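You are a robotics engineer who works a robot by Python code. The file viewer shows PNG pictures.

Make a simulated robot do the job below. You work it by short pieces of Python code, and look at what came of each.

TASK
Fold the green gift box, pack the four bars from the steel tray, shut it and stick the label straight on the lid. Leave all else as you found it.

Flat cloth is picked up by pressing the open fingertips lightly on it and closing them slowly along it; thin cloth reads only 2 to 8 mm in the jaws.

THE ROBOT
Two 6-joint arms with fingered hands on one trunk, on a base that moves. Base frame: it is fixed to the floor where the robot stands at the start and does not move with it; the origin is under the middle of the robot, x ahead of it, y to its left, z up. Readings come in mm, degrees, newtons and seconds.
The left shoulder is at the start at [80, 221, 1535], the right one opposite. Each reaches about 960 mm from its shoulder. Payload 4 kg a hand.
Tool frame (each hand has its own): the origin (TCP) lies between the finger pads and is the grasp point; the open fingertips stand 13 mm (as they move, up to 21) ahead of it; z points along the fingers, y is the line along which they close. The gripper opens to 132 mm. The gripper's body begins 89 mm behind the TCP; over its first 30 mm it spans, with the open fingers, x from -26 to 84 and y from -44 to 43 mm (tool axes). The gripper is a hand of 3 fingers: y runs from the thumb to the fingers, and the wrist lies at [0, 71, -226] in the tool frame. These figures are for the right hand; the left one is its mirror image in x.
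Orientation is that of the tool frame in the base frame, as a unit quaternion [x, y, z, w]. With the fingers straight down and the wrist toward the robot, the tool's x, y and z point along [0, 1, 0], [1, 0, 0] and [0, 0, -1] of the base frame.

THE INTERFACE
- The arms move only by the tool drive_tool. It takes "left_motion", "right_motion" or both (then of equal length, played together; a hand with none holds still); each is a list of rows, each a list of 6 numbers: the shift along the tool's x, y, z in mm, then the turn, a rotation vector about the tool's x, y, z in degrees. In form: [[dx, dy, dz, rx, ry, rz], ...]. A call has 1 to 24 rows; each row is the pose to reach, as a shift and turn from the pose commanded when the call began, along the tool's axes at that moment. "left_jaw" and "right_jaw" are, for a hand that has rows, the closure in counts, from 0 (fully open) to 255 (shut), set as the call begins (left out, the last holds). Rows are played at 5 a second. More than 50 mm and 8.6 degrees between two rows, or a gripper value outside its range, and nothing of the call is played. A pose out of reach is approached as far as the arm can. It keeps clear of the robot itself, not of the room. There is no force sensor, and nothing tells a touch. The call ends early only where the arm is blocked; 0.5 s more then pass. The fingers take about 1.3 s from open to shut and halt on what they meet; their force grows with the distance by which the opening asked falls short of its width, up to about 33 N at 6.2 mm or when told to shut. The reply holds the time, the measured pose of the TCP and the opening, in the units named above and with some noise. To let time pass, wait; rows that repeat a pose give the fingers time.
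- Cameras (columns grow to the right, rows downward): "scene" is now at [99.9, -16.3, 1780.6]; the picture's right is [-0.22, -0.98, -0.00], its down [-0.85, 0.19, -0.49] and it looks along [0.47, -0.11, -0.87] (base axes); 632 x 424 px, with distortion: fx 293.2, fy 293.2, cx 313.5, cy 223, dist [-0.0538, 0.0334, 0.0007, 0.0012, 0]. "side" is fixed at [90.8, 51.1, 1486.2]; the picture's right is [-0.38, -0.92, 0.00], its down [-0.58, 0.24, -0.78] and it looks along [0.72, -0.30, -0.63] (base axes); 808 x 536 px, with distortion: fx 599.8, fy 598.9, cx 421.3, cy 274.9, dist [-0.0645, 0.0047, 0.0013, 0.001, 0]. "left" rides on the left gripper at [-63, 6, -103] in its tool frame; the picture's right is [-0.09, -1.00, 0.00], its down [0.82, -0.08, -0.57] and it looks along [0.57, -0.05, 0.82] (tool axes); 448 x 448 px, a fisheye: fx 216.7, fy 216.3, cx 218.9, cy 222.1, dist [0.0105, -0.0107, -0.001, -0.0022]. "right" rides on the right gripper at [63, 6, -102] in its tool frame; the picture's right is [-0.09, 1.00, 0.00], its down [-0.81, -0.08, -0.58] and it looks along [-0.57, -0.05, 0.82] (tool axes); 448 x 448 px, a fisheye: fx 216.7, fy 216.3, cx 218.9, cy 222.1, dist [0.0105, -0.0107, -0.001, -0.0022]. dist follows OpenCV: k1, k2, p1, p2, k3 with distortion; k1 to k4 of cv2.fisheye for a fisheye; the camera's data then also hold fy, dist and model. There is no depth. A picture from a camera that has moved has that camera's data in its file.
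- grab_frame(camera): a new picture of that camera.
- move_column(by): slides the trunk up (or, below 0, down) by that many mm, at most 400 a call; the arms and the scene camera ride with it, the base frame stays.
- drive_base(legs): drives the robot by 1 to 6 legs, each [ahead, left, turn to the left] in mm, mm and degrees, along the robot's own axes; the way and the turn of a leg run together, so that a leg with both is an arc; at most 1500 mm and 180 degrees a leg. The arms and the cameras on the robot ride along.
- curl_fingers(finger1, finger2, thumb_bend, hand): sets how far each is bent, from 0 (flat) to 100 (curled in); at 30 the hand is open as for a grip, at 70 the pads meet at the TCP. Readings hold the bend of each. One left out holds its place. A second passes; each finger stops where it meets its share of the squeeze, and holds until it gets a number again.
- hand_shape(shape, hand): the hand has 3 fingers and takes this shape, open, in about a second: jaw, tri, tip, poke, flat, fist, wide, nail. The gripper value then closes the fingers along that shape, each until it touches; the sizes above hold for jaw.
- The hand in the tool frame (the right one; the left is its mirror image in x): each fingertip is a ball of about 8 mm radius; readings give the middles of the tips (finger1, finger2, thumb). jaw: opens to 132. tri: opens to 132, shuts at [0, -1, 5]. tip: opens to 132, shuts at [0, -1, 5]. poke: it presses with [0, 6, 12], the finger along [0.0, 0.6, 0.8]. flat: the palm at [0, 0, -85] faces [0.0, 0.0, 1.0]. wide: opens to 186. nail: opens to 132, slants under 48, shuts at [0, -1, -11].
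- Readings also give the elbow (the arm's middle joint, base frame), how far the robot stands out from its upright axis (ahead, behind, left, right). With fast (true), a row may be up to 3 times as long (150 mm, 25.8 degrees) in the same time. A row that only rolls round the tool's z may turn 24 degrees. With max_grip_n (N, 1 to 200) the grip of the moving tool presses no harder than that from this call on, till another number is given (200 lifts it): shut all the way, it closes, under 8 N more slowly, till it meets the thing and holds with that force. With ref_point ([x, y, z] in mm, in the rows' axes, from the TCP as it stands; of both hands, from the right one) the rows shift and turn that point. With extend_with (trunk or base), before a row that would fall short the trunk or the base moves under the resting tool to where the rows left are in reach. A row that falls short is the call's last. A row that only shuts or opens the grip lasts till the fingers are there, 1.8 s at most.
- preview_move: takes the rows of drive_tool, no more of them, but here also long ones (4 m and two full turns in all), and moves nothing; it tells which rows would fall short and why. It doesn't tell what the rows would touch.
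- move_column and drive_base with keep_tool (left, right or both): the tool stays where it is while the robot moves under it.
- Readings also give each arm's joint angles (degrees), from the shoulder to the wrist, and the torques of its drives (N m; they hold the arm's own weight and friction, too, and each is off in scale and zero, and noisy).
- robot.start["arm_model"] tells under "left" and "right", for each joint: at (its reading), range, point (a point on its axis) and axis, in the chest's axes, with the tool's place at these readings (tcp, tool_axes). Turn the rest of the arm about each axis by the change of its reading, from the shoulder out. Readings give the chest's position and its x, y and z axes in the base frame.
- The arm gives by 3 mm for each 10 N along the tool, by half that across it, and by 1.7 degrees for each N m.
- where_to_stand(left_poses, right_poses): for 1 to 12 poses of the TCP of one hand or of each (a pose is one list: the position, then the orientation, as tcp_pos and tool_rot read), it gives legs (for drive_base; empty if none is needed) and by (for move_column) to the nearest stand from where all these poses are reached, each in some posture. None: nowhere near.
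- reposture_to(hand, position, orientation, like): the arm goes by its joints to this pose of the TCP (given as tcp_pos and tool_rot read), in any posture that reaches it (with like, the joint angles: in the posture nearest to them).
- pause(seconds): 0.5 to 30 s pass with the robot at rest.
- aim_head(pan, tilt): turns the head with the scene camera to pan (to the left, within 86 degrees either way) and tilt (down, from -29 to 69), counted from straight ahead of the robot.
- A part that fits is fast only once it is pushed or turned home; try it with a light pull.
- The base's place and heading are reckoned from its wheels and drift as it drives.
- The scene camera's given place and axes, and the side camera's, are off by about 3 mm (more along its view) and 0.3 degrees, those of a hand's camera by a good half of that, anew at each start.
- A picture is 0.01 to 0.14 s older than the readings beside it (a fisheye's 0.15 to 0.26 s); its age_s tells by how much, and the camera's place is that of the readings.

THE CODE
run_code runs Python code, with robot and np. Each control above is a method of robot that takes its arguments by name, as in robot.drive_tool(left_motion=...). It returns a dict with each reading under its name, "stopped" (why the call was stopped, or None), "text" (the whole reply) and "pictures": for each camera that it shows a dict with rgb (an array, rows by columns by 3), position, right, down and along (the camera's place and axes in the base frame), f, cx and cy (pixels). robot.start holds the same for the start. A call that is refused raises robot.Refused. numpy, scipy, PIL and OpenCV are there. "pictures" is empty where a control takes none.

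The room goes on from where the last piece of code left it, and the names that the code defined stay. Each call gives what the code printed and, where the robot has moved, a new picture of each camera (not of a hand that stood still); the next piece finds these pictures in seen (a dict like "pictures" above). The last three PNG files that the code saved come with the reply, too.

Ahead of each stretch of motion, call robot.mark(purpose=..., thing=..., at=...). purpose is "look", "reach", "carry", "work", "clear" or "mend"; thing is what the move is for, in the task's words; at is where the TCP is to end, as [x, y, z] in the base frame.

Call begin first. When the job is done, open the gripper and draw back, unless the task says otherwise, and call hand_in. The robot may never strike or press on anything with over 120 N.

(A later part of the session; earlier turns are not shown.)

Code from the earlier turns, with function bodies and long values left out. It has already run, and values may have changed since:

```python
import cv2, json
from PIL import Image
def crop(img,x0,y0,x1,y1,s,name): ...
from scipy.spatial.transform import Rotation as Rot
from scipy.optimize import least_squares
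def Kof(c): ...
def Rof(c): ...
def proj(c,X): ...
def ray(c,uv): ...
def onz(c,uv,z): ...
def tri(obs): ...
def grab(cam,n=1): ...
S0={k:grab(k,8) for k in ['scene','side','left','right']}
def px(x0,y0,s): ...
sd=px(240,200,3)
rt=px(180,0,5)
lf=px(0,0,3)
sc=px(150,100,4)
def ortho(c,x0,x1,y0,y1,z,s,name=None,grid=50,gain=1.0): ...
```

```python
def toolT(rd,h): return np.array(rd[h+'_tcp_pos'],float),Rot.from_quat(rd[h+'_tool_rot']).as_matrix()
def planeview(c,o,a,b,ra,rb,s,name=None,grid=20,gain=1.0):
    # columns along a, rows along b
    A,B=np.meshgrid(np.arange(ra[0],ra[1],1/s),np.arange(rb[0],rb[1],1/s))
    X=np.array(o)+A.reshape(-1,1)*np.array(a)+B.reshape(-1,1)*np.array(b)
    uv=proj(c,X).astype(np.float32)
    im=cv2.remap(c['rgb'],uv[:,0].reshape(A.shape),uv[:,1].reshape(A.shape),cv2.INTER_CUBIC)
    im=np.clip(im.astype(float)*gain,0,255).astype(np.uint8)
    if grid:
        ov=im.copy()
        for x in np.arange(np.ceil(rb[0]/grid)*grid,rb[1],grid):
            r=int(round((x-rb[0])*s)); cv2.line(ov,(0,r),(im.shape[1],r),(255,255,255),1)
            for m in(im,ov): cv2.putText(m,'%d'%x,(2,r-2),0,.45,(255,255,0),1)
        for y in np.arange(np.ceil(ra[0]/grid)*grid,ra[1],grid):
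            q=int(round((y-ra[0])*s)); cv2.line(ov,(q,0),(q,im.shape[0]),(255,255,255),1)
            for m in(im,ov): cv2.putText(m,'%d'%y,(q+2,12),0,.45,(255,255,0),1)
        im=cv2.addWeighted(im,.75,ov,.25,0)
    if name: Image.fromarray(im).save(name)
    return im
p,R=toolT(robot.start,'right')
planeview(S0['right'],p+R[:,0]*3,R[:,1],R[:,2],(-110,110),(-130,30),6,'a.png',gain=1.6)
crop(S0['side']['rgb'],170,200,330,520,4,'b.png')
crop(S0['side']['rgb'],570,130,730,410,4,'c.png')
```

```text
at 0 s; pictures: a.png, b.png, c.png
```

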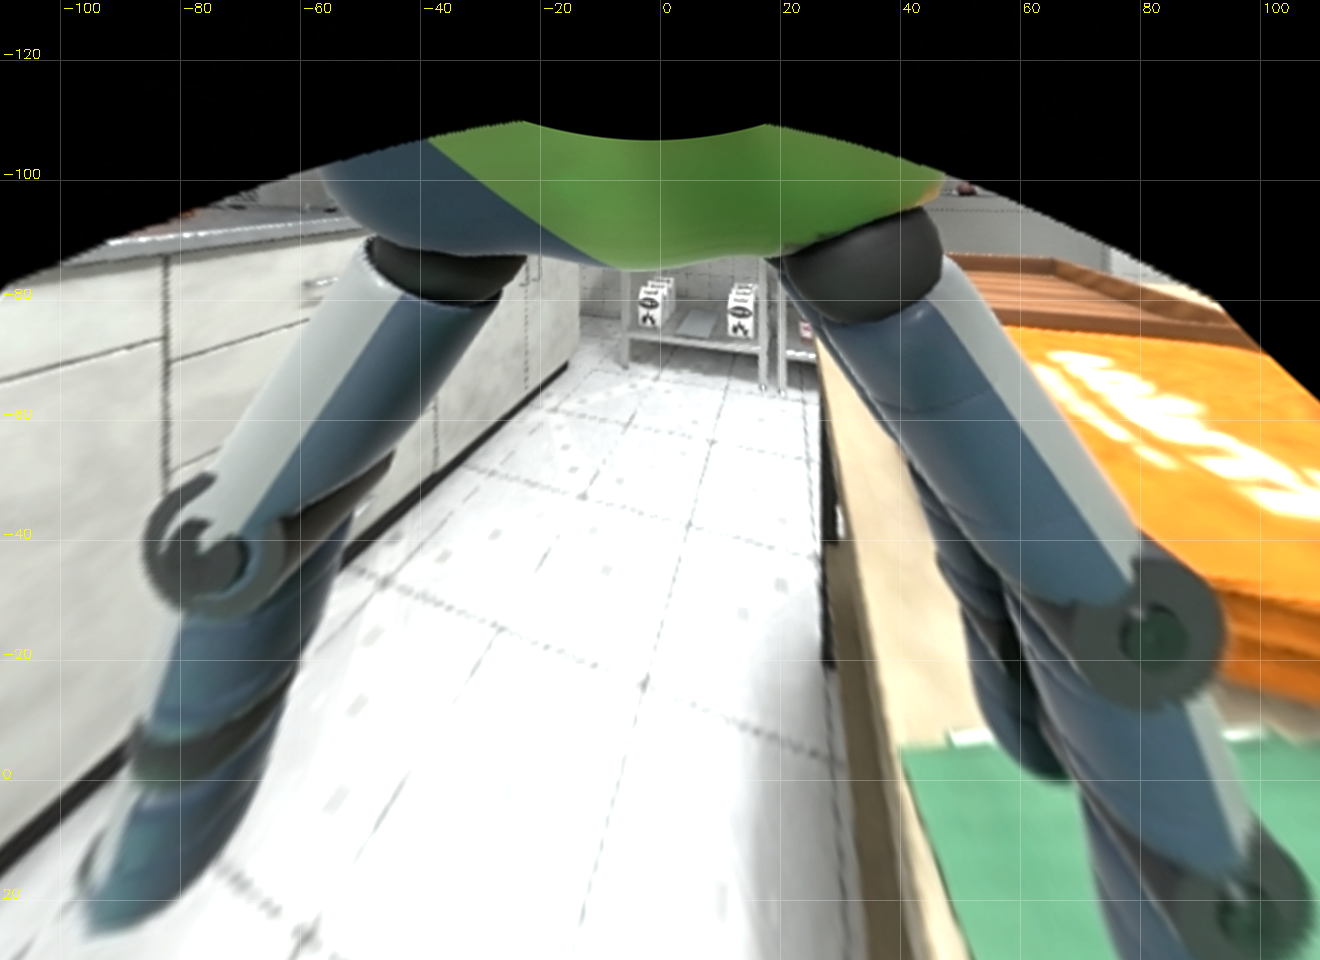

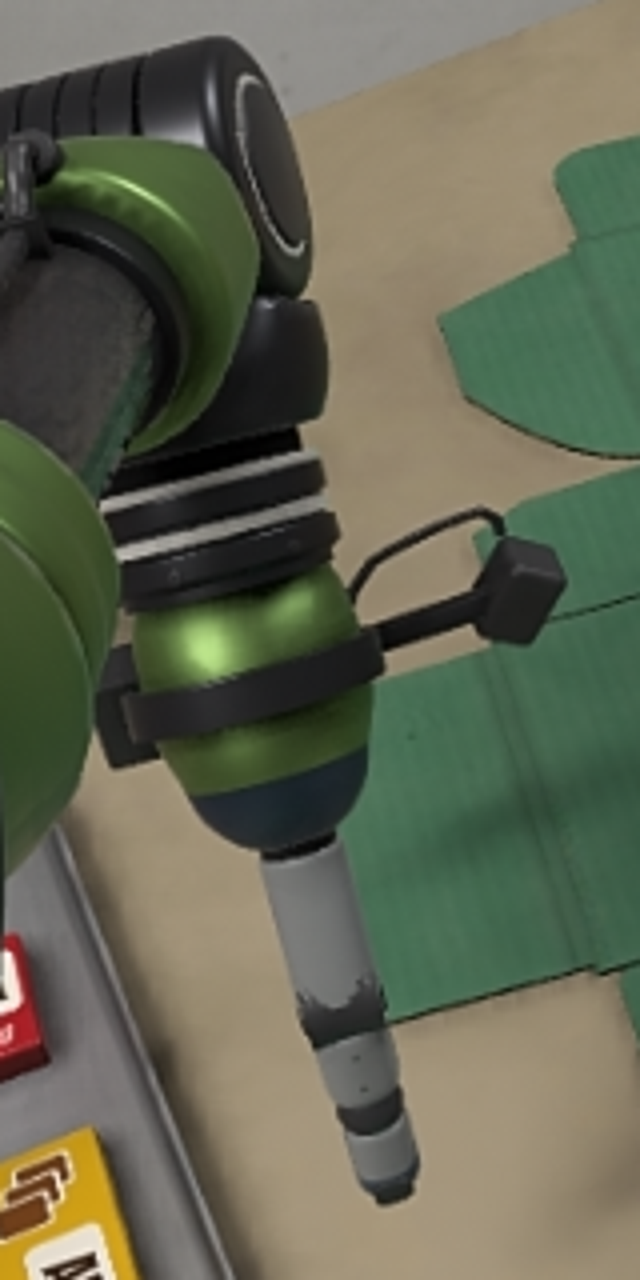

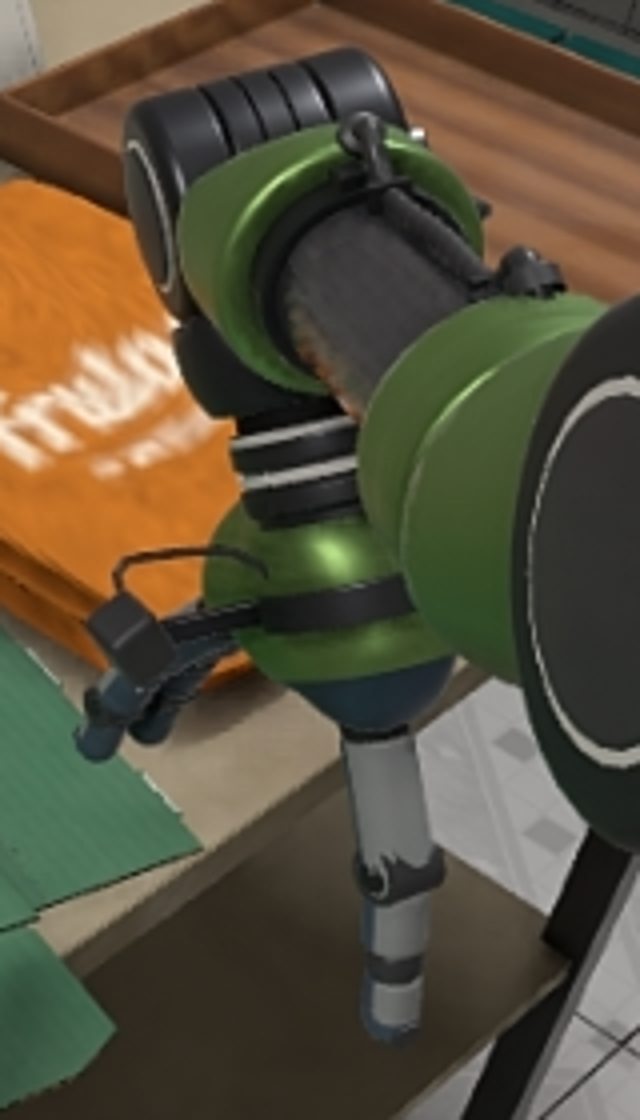

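```python
AM=robot.start['arm_model']
def fk(h,q):
    m=AM[h]; R=np.eye(3); t=np.zeros(3); pts=[]
    for i in range(7):
        ax=np.array(m['axis'][i],float); p=np.array(m['point'][i],float)
        pts.append(R@p+t)
        if np.linalg.norm(ax)<.5: continue
        Ri=Rot.from_rotvec(ax/np.linalg.norm(ax)*np.radians(q[i]-m['at'][i])).as_matrix()
        t=R@(p-Ri@p)+t; R=R@Ri
    return R@np.array(m['tcp'])+t, R@np.array(m['tool_axes']).T, np.array(pts)
rd=robot.start
CH=np.array(rd['chest position']); CA=np.array(rd['chest axes']).T
def ik(h,p,R,q0=None,ch=None,ca=None):
    ch=CH if ch is None else np.array(ch); ca=CA if ca is None else ca
    m=AM[h]; idx=[0,1,3,4,5,6]; lo=np.array(m['range'])[idx,0]; hi=np.array(m['range'])[idx,1]
    q0=np.array(m['at'] if q0 is None else q0,float)
    pc=ca.T@(np.array(p)-ch); Rc=ca.T@R
    def f(x):
        q=np.zeros(7); q[idx]=x; a,b,_=fk(h,q)
        return np.r_[a-pc,200*Rot.from_matrix(b@Rc.T).as_rotvec()]
    r=least_squares(f,np.clip(q0[idx],lo+.01,hi-.01),bounds=(lo,hi),max_nfev=40)
    q=np.zeros(7); q[idx]=r.x
    return q,np.linalg.norm(r.fun)
for h in('left','right'):
    a,b,pts=fk(h,rd[h+'_joint angles']); print(CA@a+CH,rd[h+'_tcp_pos']); print((CA@pts.T).T+CH)
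def Rzy(z,y):
    z=np.array(z,float); z/=np.linalg.norm(z); y=np.array(y,float); y=y-z*(y@z); y/=np.linalg.norm(y)
    return np.c_[np.cross(y,z),y,z]
def Rax(ax,deg): 
    ax=np.array(ax,float); return Rot.from_rotvec(ax/np.linalg.norm(ax)*np.radians(deg)).as_matrix()
RD=Rzy([0,0,-1],[1,0,0])
for ch in ([4.8,-1.7,1537],[60,-170,1537],[60,-170,1400],[60,-170,1300]):
    print(ch)
    for yaw in range(-180,181,45):
        R=Rax([0,0,1],yaw)@RD
        print(yaw,ik('right',[673,-300,830],R,ch=ch))
```

```text
[559.8  73.3 902. ] [562.3, 73.0, 897.7]
[[  79.9  220.7 1640.7]
 [  79.9  220.7 1537.1]
 [ 143.2  203.8 1445.6]
 [ 320.6  156.2 1254.2]
 [ 413.   131.4 1188.9]
 [ 629.7   73.3 1127.9]
 [ 584.9   73.3 1074.2]]
[ 515.3 -439.9  901.2] [519.8, -440.9, 897.3]
[[  79.9 -221.  1640.6]
 [  79.9 -221.  1537. ]
 [ 132.6 -243.8 1440.3]
 [ 285.5 -310.  1233.9]
 [ 376.8 -349.4 1174.4]
 [ 585.7 -439.9 1126.8]
 [ 540.8 -439.9 1073.2]]
[4.8, -1.7, 1537]
-180 (array([  8.6,  34.7,   0. ,  27.1,  14.3, -22.8, 160.1]), np.float64(2.1147712567412878e-13))
-135 (array([ 13.1,  42.9,   0. ,  12.1,  52.6, -42.3,  85.4]), np.float64(12.808490357828015))
-90 (array([ 13.5,  44.6,   0. ,  12.1,  41.6, -65.5,  55.3]), np.float64(41.77679766717013))
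-45 (array([ 10.9,  46.1,   0. ,  12.1,  21. , -80.3,  26.1]), np.float64(64.40924472790257))
0 (array([  6.9,  46.6,   0. ,  12.1,  -4.4, -84.3,  -5.4]), np.float64(70.79442531532426))
45 (array([  3.1,  45.7,   0. ,  12.1, -28.7, -76.4, -36.2]), np.float64(58.2952164314486))
90 (array([  1.4,  44. ,   0. ,  12.1, -46.8, -58.5, -64.8]), np.float64(32.107907322162426))
135 (array([  3.1,  42.5,   0. ,  12.1, -51.6, -32.9, -99. ]), np.float64(4.474790186973755))
180 (array([  8.6,  34.7,   0. ,  27.1,  14.3, -22.8, 160.1]), np.float64(3.717295467480114e-13))
[60, -170, 1537]
-180 (array([ -5.7,  19.6,   0. ,  51.4,  11.6, -30.3, 172. ]), np.float64(36.18258159252025))
-135 (array([ -4.6,  22.7,   0. ,  47.7,  36.7, -44.1, 118.7]), np.float64(3.4639208082578745e-13))
-90 (array([ -2. ,  42.4,   0. ,  12.1,  46.5, -62.3,  66.5]), np.float64(0.8403650906703436))
-45 (array([ -4.1,  44.1,   0. ,  12.1,  29.2, -80.2,  37.7]), np.float64(27.89760173562419))
0 (array([ -8.4,  45. ,   0. ,  12.1,   5.4, -88.4,   6.7]), np.float64(41.18115365905794))
45 (array([-13.1,  44.7,   0. ,  12.1, -19.8, -84.9, -25. ]), np.float64(35.62669823202063))
90 (array([-16.3,  43.1,   0. ,  12.1, -40.3, -70.8, -54.5]), np.float64(13.333717026818302))
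135 (array([-15.9,  27.4,   0. ,  40.1, -43.7, -54.4, -96.9]), np.float64(4.986404794330823e-13))
180 (array([ -5.7,  19.6,   0. ,  51.4,  11.6, -30.3, 172. ]), np.float64(36.18258159249659))
[60, -170, 1400]
-180 (array([ -5.7,  57.7,   0. ,   2. ,  11.3, -39.7, 172. ]), np.float64(105.7629549018583))
-135 (array([ -4.6,  16.9,   0. ,  80. ,  26.9, -66.8, 135.6]), np.float64(1.243236702131359e-12))
-90 (array([ -2. ,  25.3,   0. ,  67.4,  40. , -90.8,  93.2]), np.float64(5.222213670381841e-13))
-45 (array([  -3.8,   36. ,    0. ,   49.8,   31.3, -111.4,   53.7]), np.float64(3.676136394396746e-13))
0 (array([  -8.4,   48.6,    0. ,   25.6,    5.9, -115. ,    8.9]), np.float64(7.422237126757416))
45 (array([ -13.3,   41.4,    0. ,   39.6,  -22. , -115. ,  -35.2]), np.float64(4.210587093623746))
90 (array([ -16.6,   29.8,    0. ,   60.2,  -38.8, -100.6,  -77.2]), np.float64(3.2800884581188184e-13))
135 (array([ -15.9,   19.9,    0. ,   75.6,  -35.3,  -76.3, -116.4]), np.float64(3.2043244723026895e-13))
180 (array([ -5.7,  57.7,   0. ,   2. ,  11.3, -39.7, 172. ]), np.float64(105.76295490187353))
[60, -170, 1300]
-180 (array([ -6. ,  16.2,   0. ,  97.1,   6.4, -72.2, 172. ]), np.float64(54.6001146650151))
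-135 (array([ -4.6,  19.2,   0. ,  93.5,  24.9, -81. , 142.8]), np.float64(3.4062647519244255e-13))
-90 (array([  -2. ,   26.6,    0. ,   82.1,   41.2, -103. ,  103.7]), np.float64(3.54385383604744e-12))
-45 (array([  -4.4,   32.9,    0. ,   68.2,   36.2, -115. ,   66.6]), np.float64(46.11657166652938))
0 (array([  -8.4,   67.1,    0. ,    2. ,    5.9, -115. ,    8.9]), np.float64(37.671493414842764))
45 (array([ -13.4,   67.1,    0. ,    2. ,  -21. , -113. ,  -32.3]), np.float64(42.95769731828678))
90 (array([ -16.6,   30.4,    0. ,   75.9,  -42. , -113. ,  -88.2]), np.float64(4.49883283221e-13))
135 (array([ -15.9,   21.9,    0. ,   89.4,  -34.2,  -89.3, -125.5]), np.float64(3.531995539065722e-13))
180 (array([ -6. ,  16.2,   0. ,  97.1,   6.4, -72.2, 172. ]), np.float64(54.60011466500721))
at 0 s; pictures: none, as the robot has not moved
```

```python
X,e=tri([(S0['scene'],(334,367)),(S0['left'],lf(1025,224)),(S0['right'],(104,46))]); print(X,e)
for uv in [(305,350),(262,368),(352,355),(360,385),(258,400)]: print(onz(S0['scene'],uv,X[2]))
for uv in [(200,317),(300,268),(380,233),(450,196),(525,153)]: print('edge',onz(S0['scene'],uv,800))
crop(S0['scene']['rgb'],130,170,560,424,3,'a.png')
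def NR(lean=0,fwd=0,yaw=0,h='right'):
    # fingers outside, thumb inside; lean: body leans outward; fwd: body leans toward the robot
    s=1 if h=='right' else -1
    R=Rzy([0,0,-1],[0,-s,0])
    return Rax([0,0,1],s*yaw)@Rax([0,1,0],-fwd)@Rax([1,0,0],s*lean)@R
FT=np.array([0,74,5.]); TH=np.array([0,-75,4.]); Z0=np.zeros(3)
cands=[(NR(),[650,-270,816],Z0),(NR(40),[673,-505,811],FT),(NR(40),[790,-413,811],FT),(NR(40),[930,-401,811],FT),(NR(40,-10),[780,-320,860],FT),
(NR(0,45),[520,-320,800],Z0),(NR(0,45),[620,-320,870],Z0),(NR(-15),[673,-300,840],Z0),(NR(45,30),[750,-400,1000],Z0),(NR(30,45),[700,-250,1080],Z0),(NR(0),[673,-340,980],Z0)]
print(NR(40)[:,2],NR(0,45)[:,2])
for ch in ([125,-200,1400],[125,-200,1300],[160,-200,1350]):
    print(ch)
    for R,p,o in cands:
        q,e=ik('right',np.array(p)-R@o,R,q0=[0,20,0,70,40,-80,90],ch=ch); print(p,q,round(e,1))
```

```text
[ 151.1 -130.7  256. ] [1.15, 1.46, 0.39]
[252.8  -8.1 256. ]
[219.3 206.4 256. ]
[ 180.9 -223.1  256. ]
[  49.6 -223.1  256. ]
[ 93.  243.1 256. ]
edge [370.8 304.9 800. ]
edge [465.7 -50.1 800. ]
edge [ 535.1 -371.4  800. ]
edge [ 632.4 -707.   800. ]
edge [  774.5 -1146.8   800. ]
[ 0.   0.6 -0.8] [ 0.7  0.  -0.7]
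[125, -200, 1400]
[650, -270, 816] [ -9.9  11.6   0.   84.9  39.3 -88.7 101.8] 0.0
[673, -505, 811] [  26.1   25.1    0.    56.6   75.2 -113.8   76.2] 0.0
[790, -413, 811] [ 13.2  50.1   0.   12.1  74.7 -95.3  59.6] 7.1
[930, -401, 811] [  8.5  54.4   0.   12.1  76.3 -77.3  59.6] 83.7
[780, -320, 860] [  4.3  45.1   0.   29.6  78.9 -93.2  84.1] 0.0
[520, -320, 800] [-10.1 -31.9   0.  110.9  52.7 -42.5  54.4] 0.0
[620, -320, 870] [ -6.3 -18.4   0.  114.2  44.  -56.6  67.5] 0.0
[673, -300, 840] [-13.   16.4   0.   84.1  24.4 -94.1 106.2] 0.0
[750, -400, 1000] [  21.    24.     0.    76.    88.8 -109.    69. ] 0.0
[700, -250, 1080] [  0.7   6.9   0.  117.3  70.7 -86.9  79.6] 0.0
[673, -340, 980] [  -1.    19.6    0.   101.9   44.3 -112.9  112.2] 0.0
[125, -200, 1300]
[650, -270, 816] [  -9.9   13.8    0.    98.8   40.2 -101.1  112.1] 0.0
[673, -505, 811] [  26.    22.1    0.    78.    83.5 -115.    96.4] 8.4
[790, -413, 811] [  13.3   38.8    0.    50.6   79.6 -103.    87. ] 0.0
[930, -401, 811] [  9.3  61.2   0.   12.1  76.6 -85.2  67.7] 53.7
[780, -320, 860] [  4.3  39.7   0.   56.8  80.8 -97.1 105.5] 0.0
[520, -320, 800] [-10.1 -34.5   0.  129.1  42.2 -53.1  69.9] 0.0
[620, -320, 870] [ -6.3 -16.1   0.  129.3  38.1 -69.8  80.3] 0.0
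[673, -300, 840] [ -13.    19.6    0.    96.5   25.7 -108.3  112.9] 0.0
[750, -400, 1000] [  21.    27.1    0.    88.1   94.  -108.6   85. ] 0.0
[700, -250, 1080] [  0.7  16.4   0.  124.7  70.6 -92.5  95.5] 0.0
[673, -340, 980] [  -0.2   23.9    0.   111.2   49.6 -115.   123.4] 31.0
[160, -200, 1350]
[650, -270, 816] [-10.7   7.    0.   99.2  39.4 -95.7 108.5] 0.0
[673, -505, 811] [  27.7   16.3    0.    78.3   80.5 -115.    90. ] 12.1
[790, -413, 811] [  14.1   32.6    0.    52.8   78.6 -103.    82.9] 0.0
[930, -401, 811] [  9.8  56.9   0.   12.1  76.1 -85.9  64. ] 47.1
[780, -320, 860] [  4.6  32.6   0.   60.6  80.5 -96.8 102.3] 0.0
[520, -320, 800] [-12.9 -39.1   0.  122.7  47.5 -43.3  62.1] 0.0
[620, -320, 870] [ -7.2 -23.5   0.  126.2  40.6 -61.1  73.7] 0.0
[673, -300, 840] [ -14.    12.4    0.    98.1   24.9 -102.8  111.3] 0.0
[750, -400, 1000] [  22.5   20.     0.    90.4   92.9 -110.2   80.1] 0.0
[700, -250, 1080] [  0.8   6.5   0.  127.7  70.5 -90.2  89.1] 0.0
[673, -340, 980] [  -0.9   16.3    0.   114.5   47.2 -115.   119.6] 18.4
at 0 s; pictures: a.png
```

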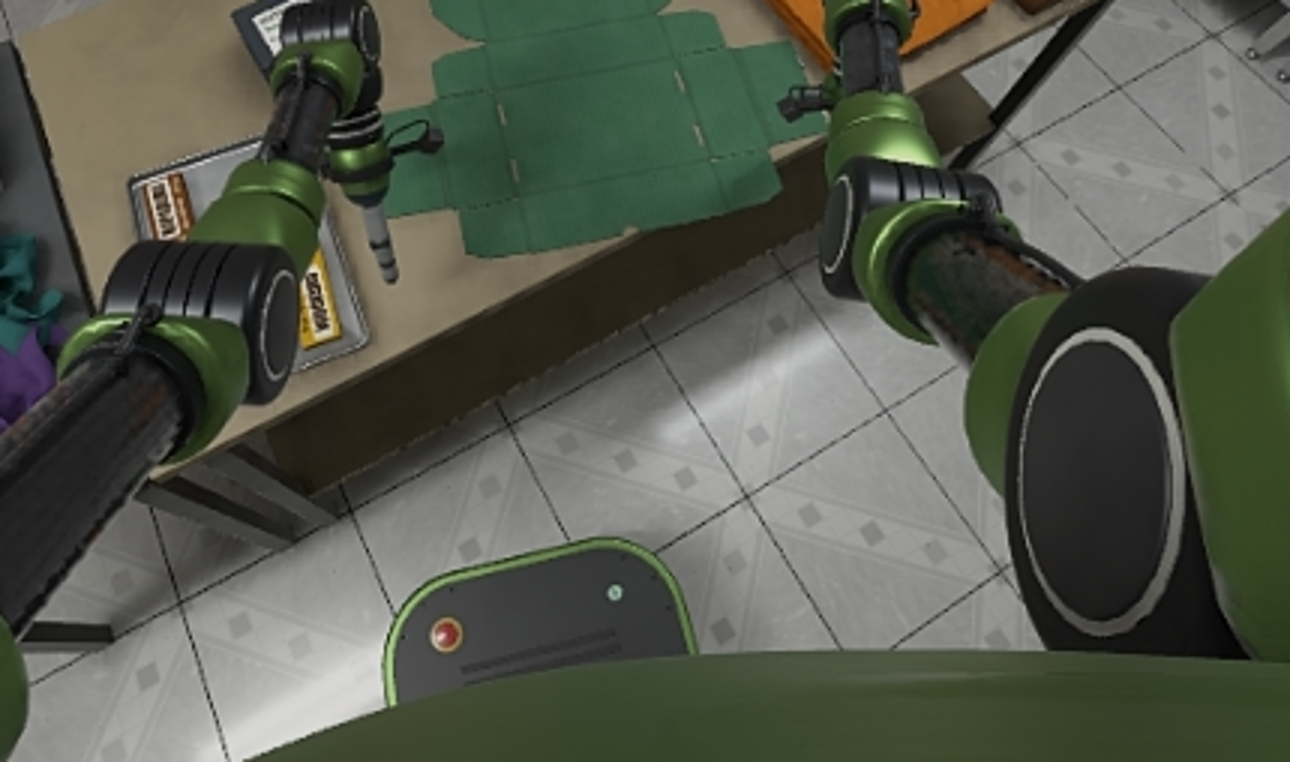

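```python
big=grab('side',24)
cd=px(400,20,6)
src=np.float32([cd(52,284),cd(905,60),cd(1095,815),cd(315,1130)])
W,H=1300,1000
M=cv2.getPerspectiveTransform(src,np.float32([[0,0],[W,0],[W,H],[0,H]]))
im=cv2.warpPerspective(big['rgb'],M,(W,H),flags=cv2.INTER_LANCZOS4)
Image.fromarray(np.clip(im*1.25,0,255).astype(np.uint8)).save('a.png')
crop(big['rgb'],535,75,570,120,24,'b.png')
```

```text
at 0 s; pictures: a.png, b.png
```

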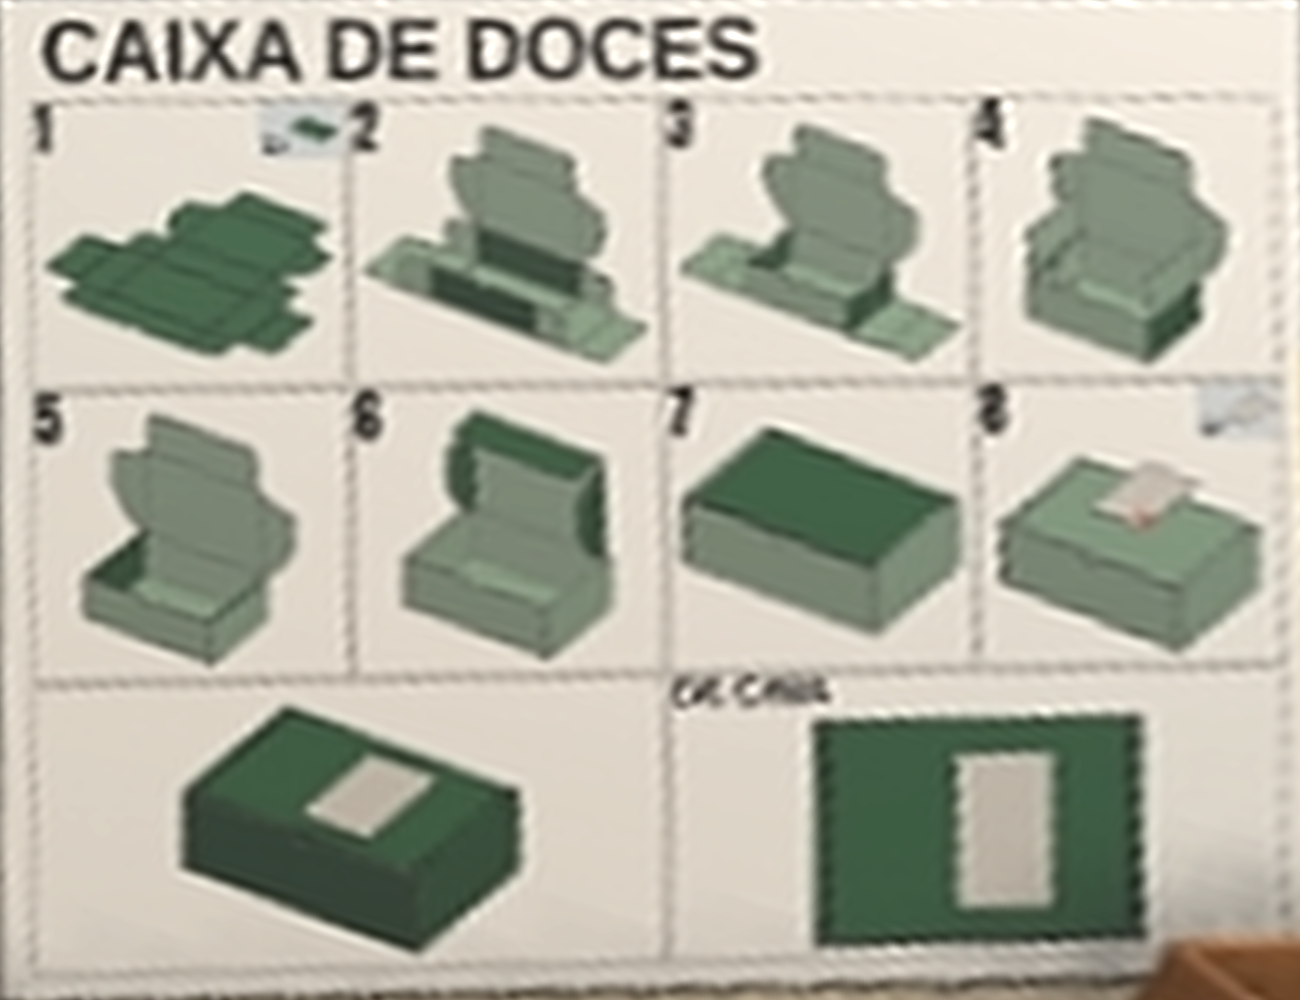

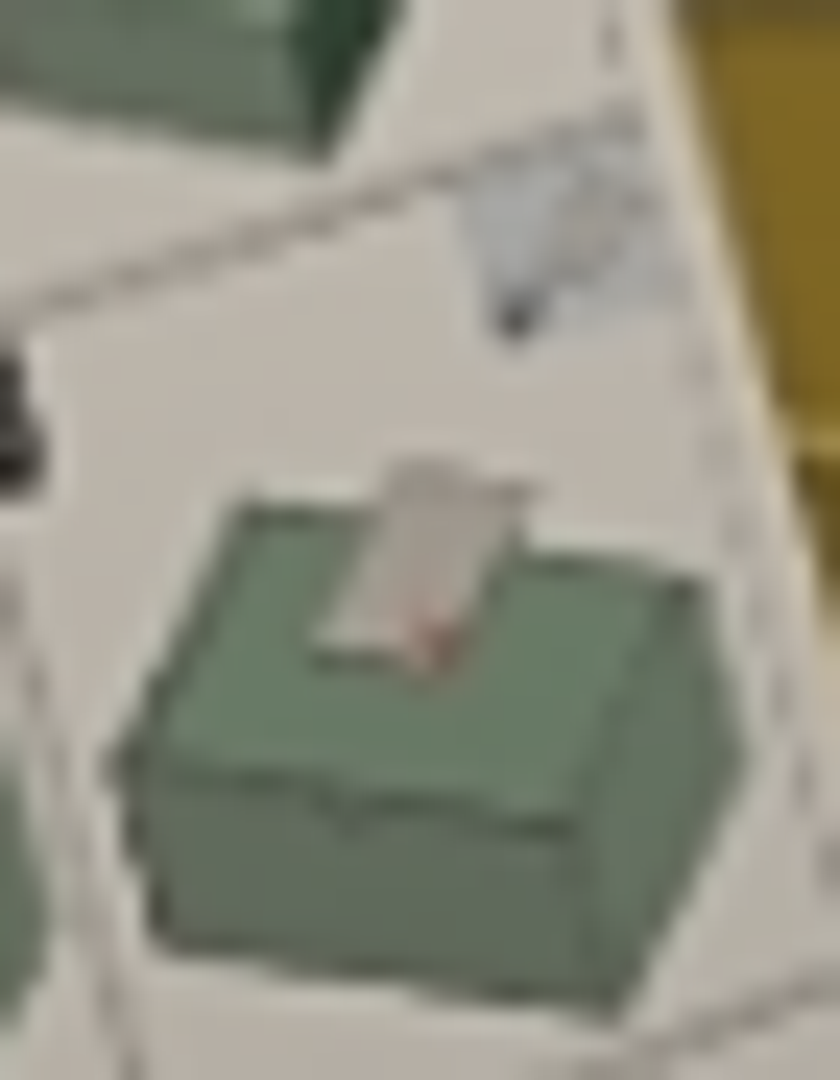

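```python
robot.mark(purpose='reach',thing='green gift box',at=[692,-137,897])
rd=robot.drive_base(legs=[[130,-210,0]])
print(rd['text'])
for k,v in rd['pictures'].items(): print(k,v['position'],v['along']*100)
```

```text
clock: 2.7
left_tcp_pos: [689.6, -144.1, 898.9]
left_tool_rot: [0.709, 0.705, 0.0, -0.002]
left_width: 131.9
left_shape: jaw
left_bend: [30.0, 30.0, 30.0]
left_fingertips: [[-12.0, 73.6, 5.8], [12.2, 73.7, 4.8], [0.2, -74.9, 4.1]]
left_joint angles: [-14.9, 35.5, 0.0, 39.2, 10.3, -113.3, 15.7]
left_joint torques: [0.61, 15.63, -0.58, 7.73, 0.41, -0.55, 0.27]
left_elbow: [448.8, -62.0, 1250.4]
right_tcp_pos: [644.7, -657.8, 899.1]
right_tool_rot: [0.709, 0.706, 0.0, -0.001]
right_width: 131.9
right_shape: jaw
right_bend: [30.0, 30.0, 30.0]
right_fingertips: [[12.6, 74.4, 5.2], [-12.3, 74.0, 4.7], [0.2, -74.7, 3.9]]
right_joint angles: [23.4, 30.8, 0.0, 47.3, -16.3, -114.8, -25.4]
right_joint torques: [-0.28, 18.72, -0.64, 4.94, -0.15, -0.45, -0.06]
right_elbow: [409.5, -525.7, 1233.7]
trunk travel left (down, up): [-788.0, 52.0]
robot x, y, heading: [132.4, -214.2, -0.0]
stands out: [694.0, 290.0, 308.0, 492.0]
chest position: [132.4, -214.4, 1535.7]
chest axes: [[1.0, -0.0054, -0.0026], [0.0054, 1.0, 0.0002], [0.0026, -0.0002, 1.0]]
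head pan, tilt: [-12.8, 60.7]
at 3 s; pictures: scene, right, left, side
```

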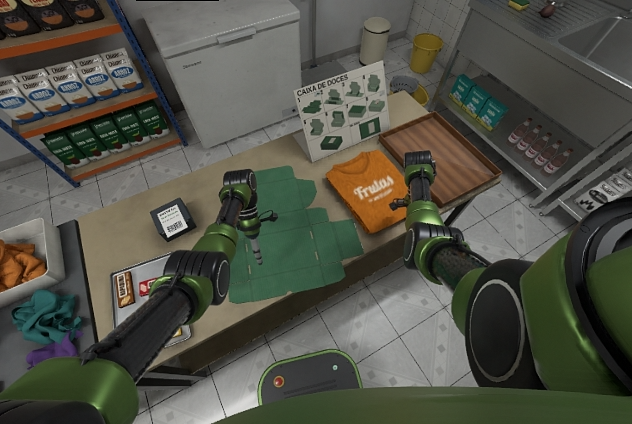

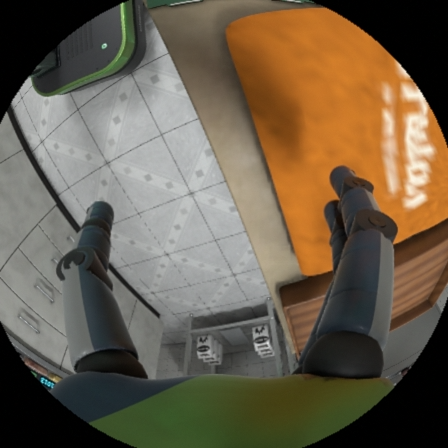

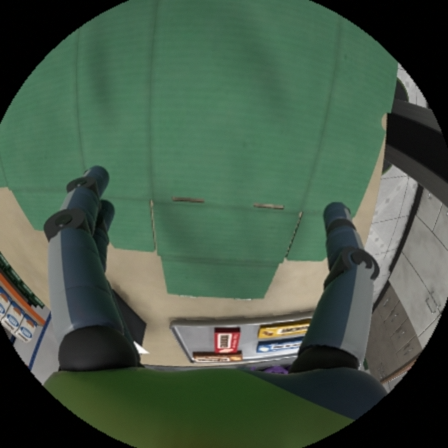

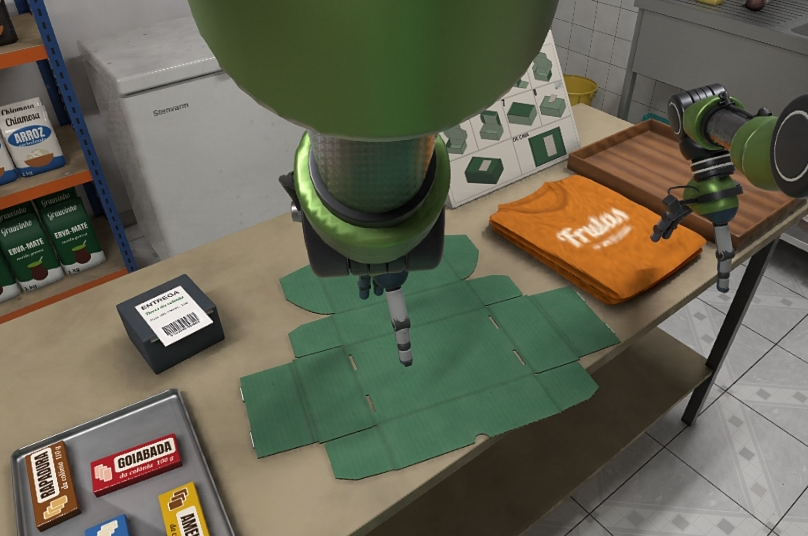

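```python
S1={k:grab(k,8) for k in ['scene','side','left','right']}
crop(S1['side']['rgb'],0,260,260,536,5,'a.png')
ortho(S1['left'],480,920,-280,110,803,3,'b.png',gain=1.4)
ortho(S1['side'],480,920,-280,110,803,3,'c.png',gain=1.4)
```

```text
at 3 s; pictures: a.png, b.png, c.png
```

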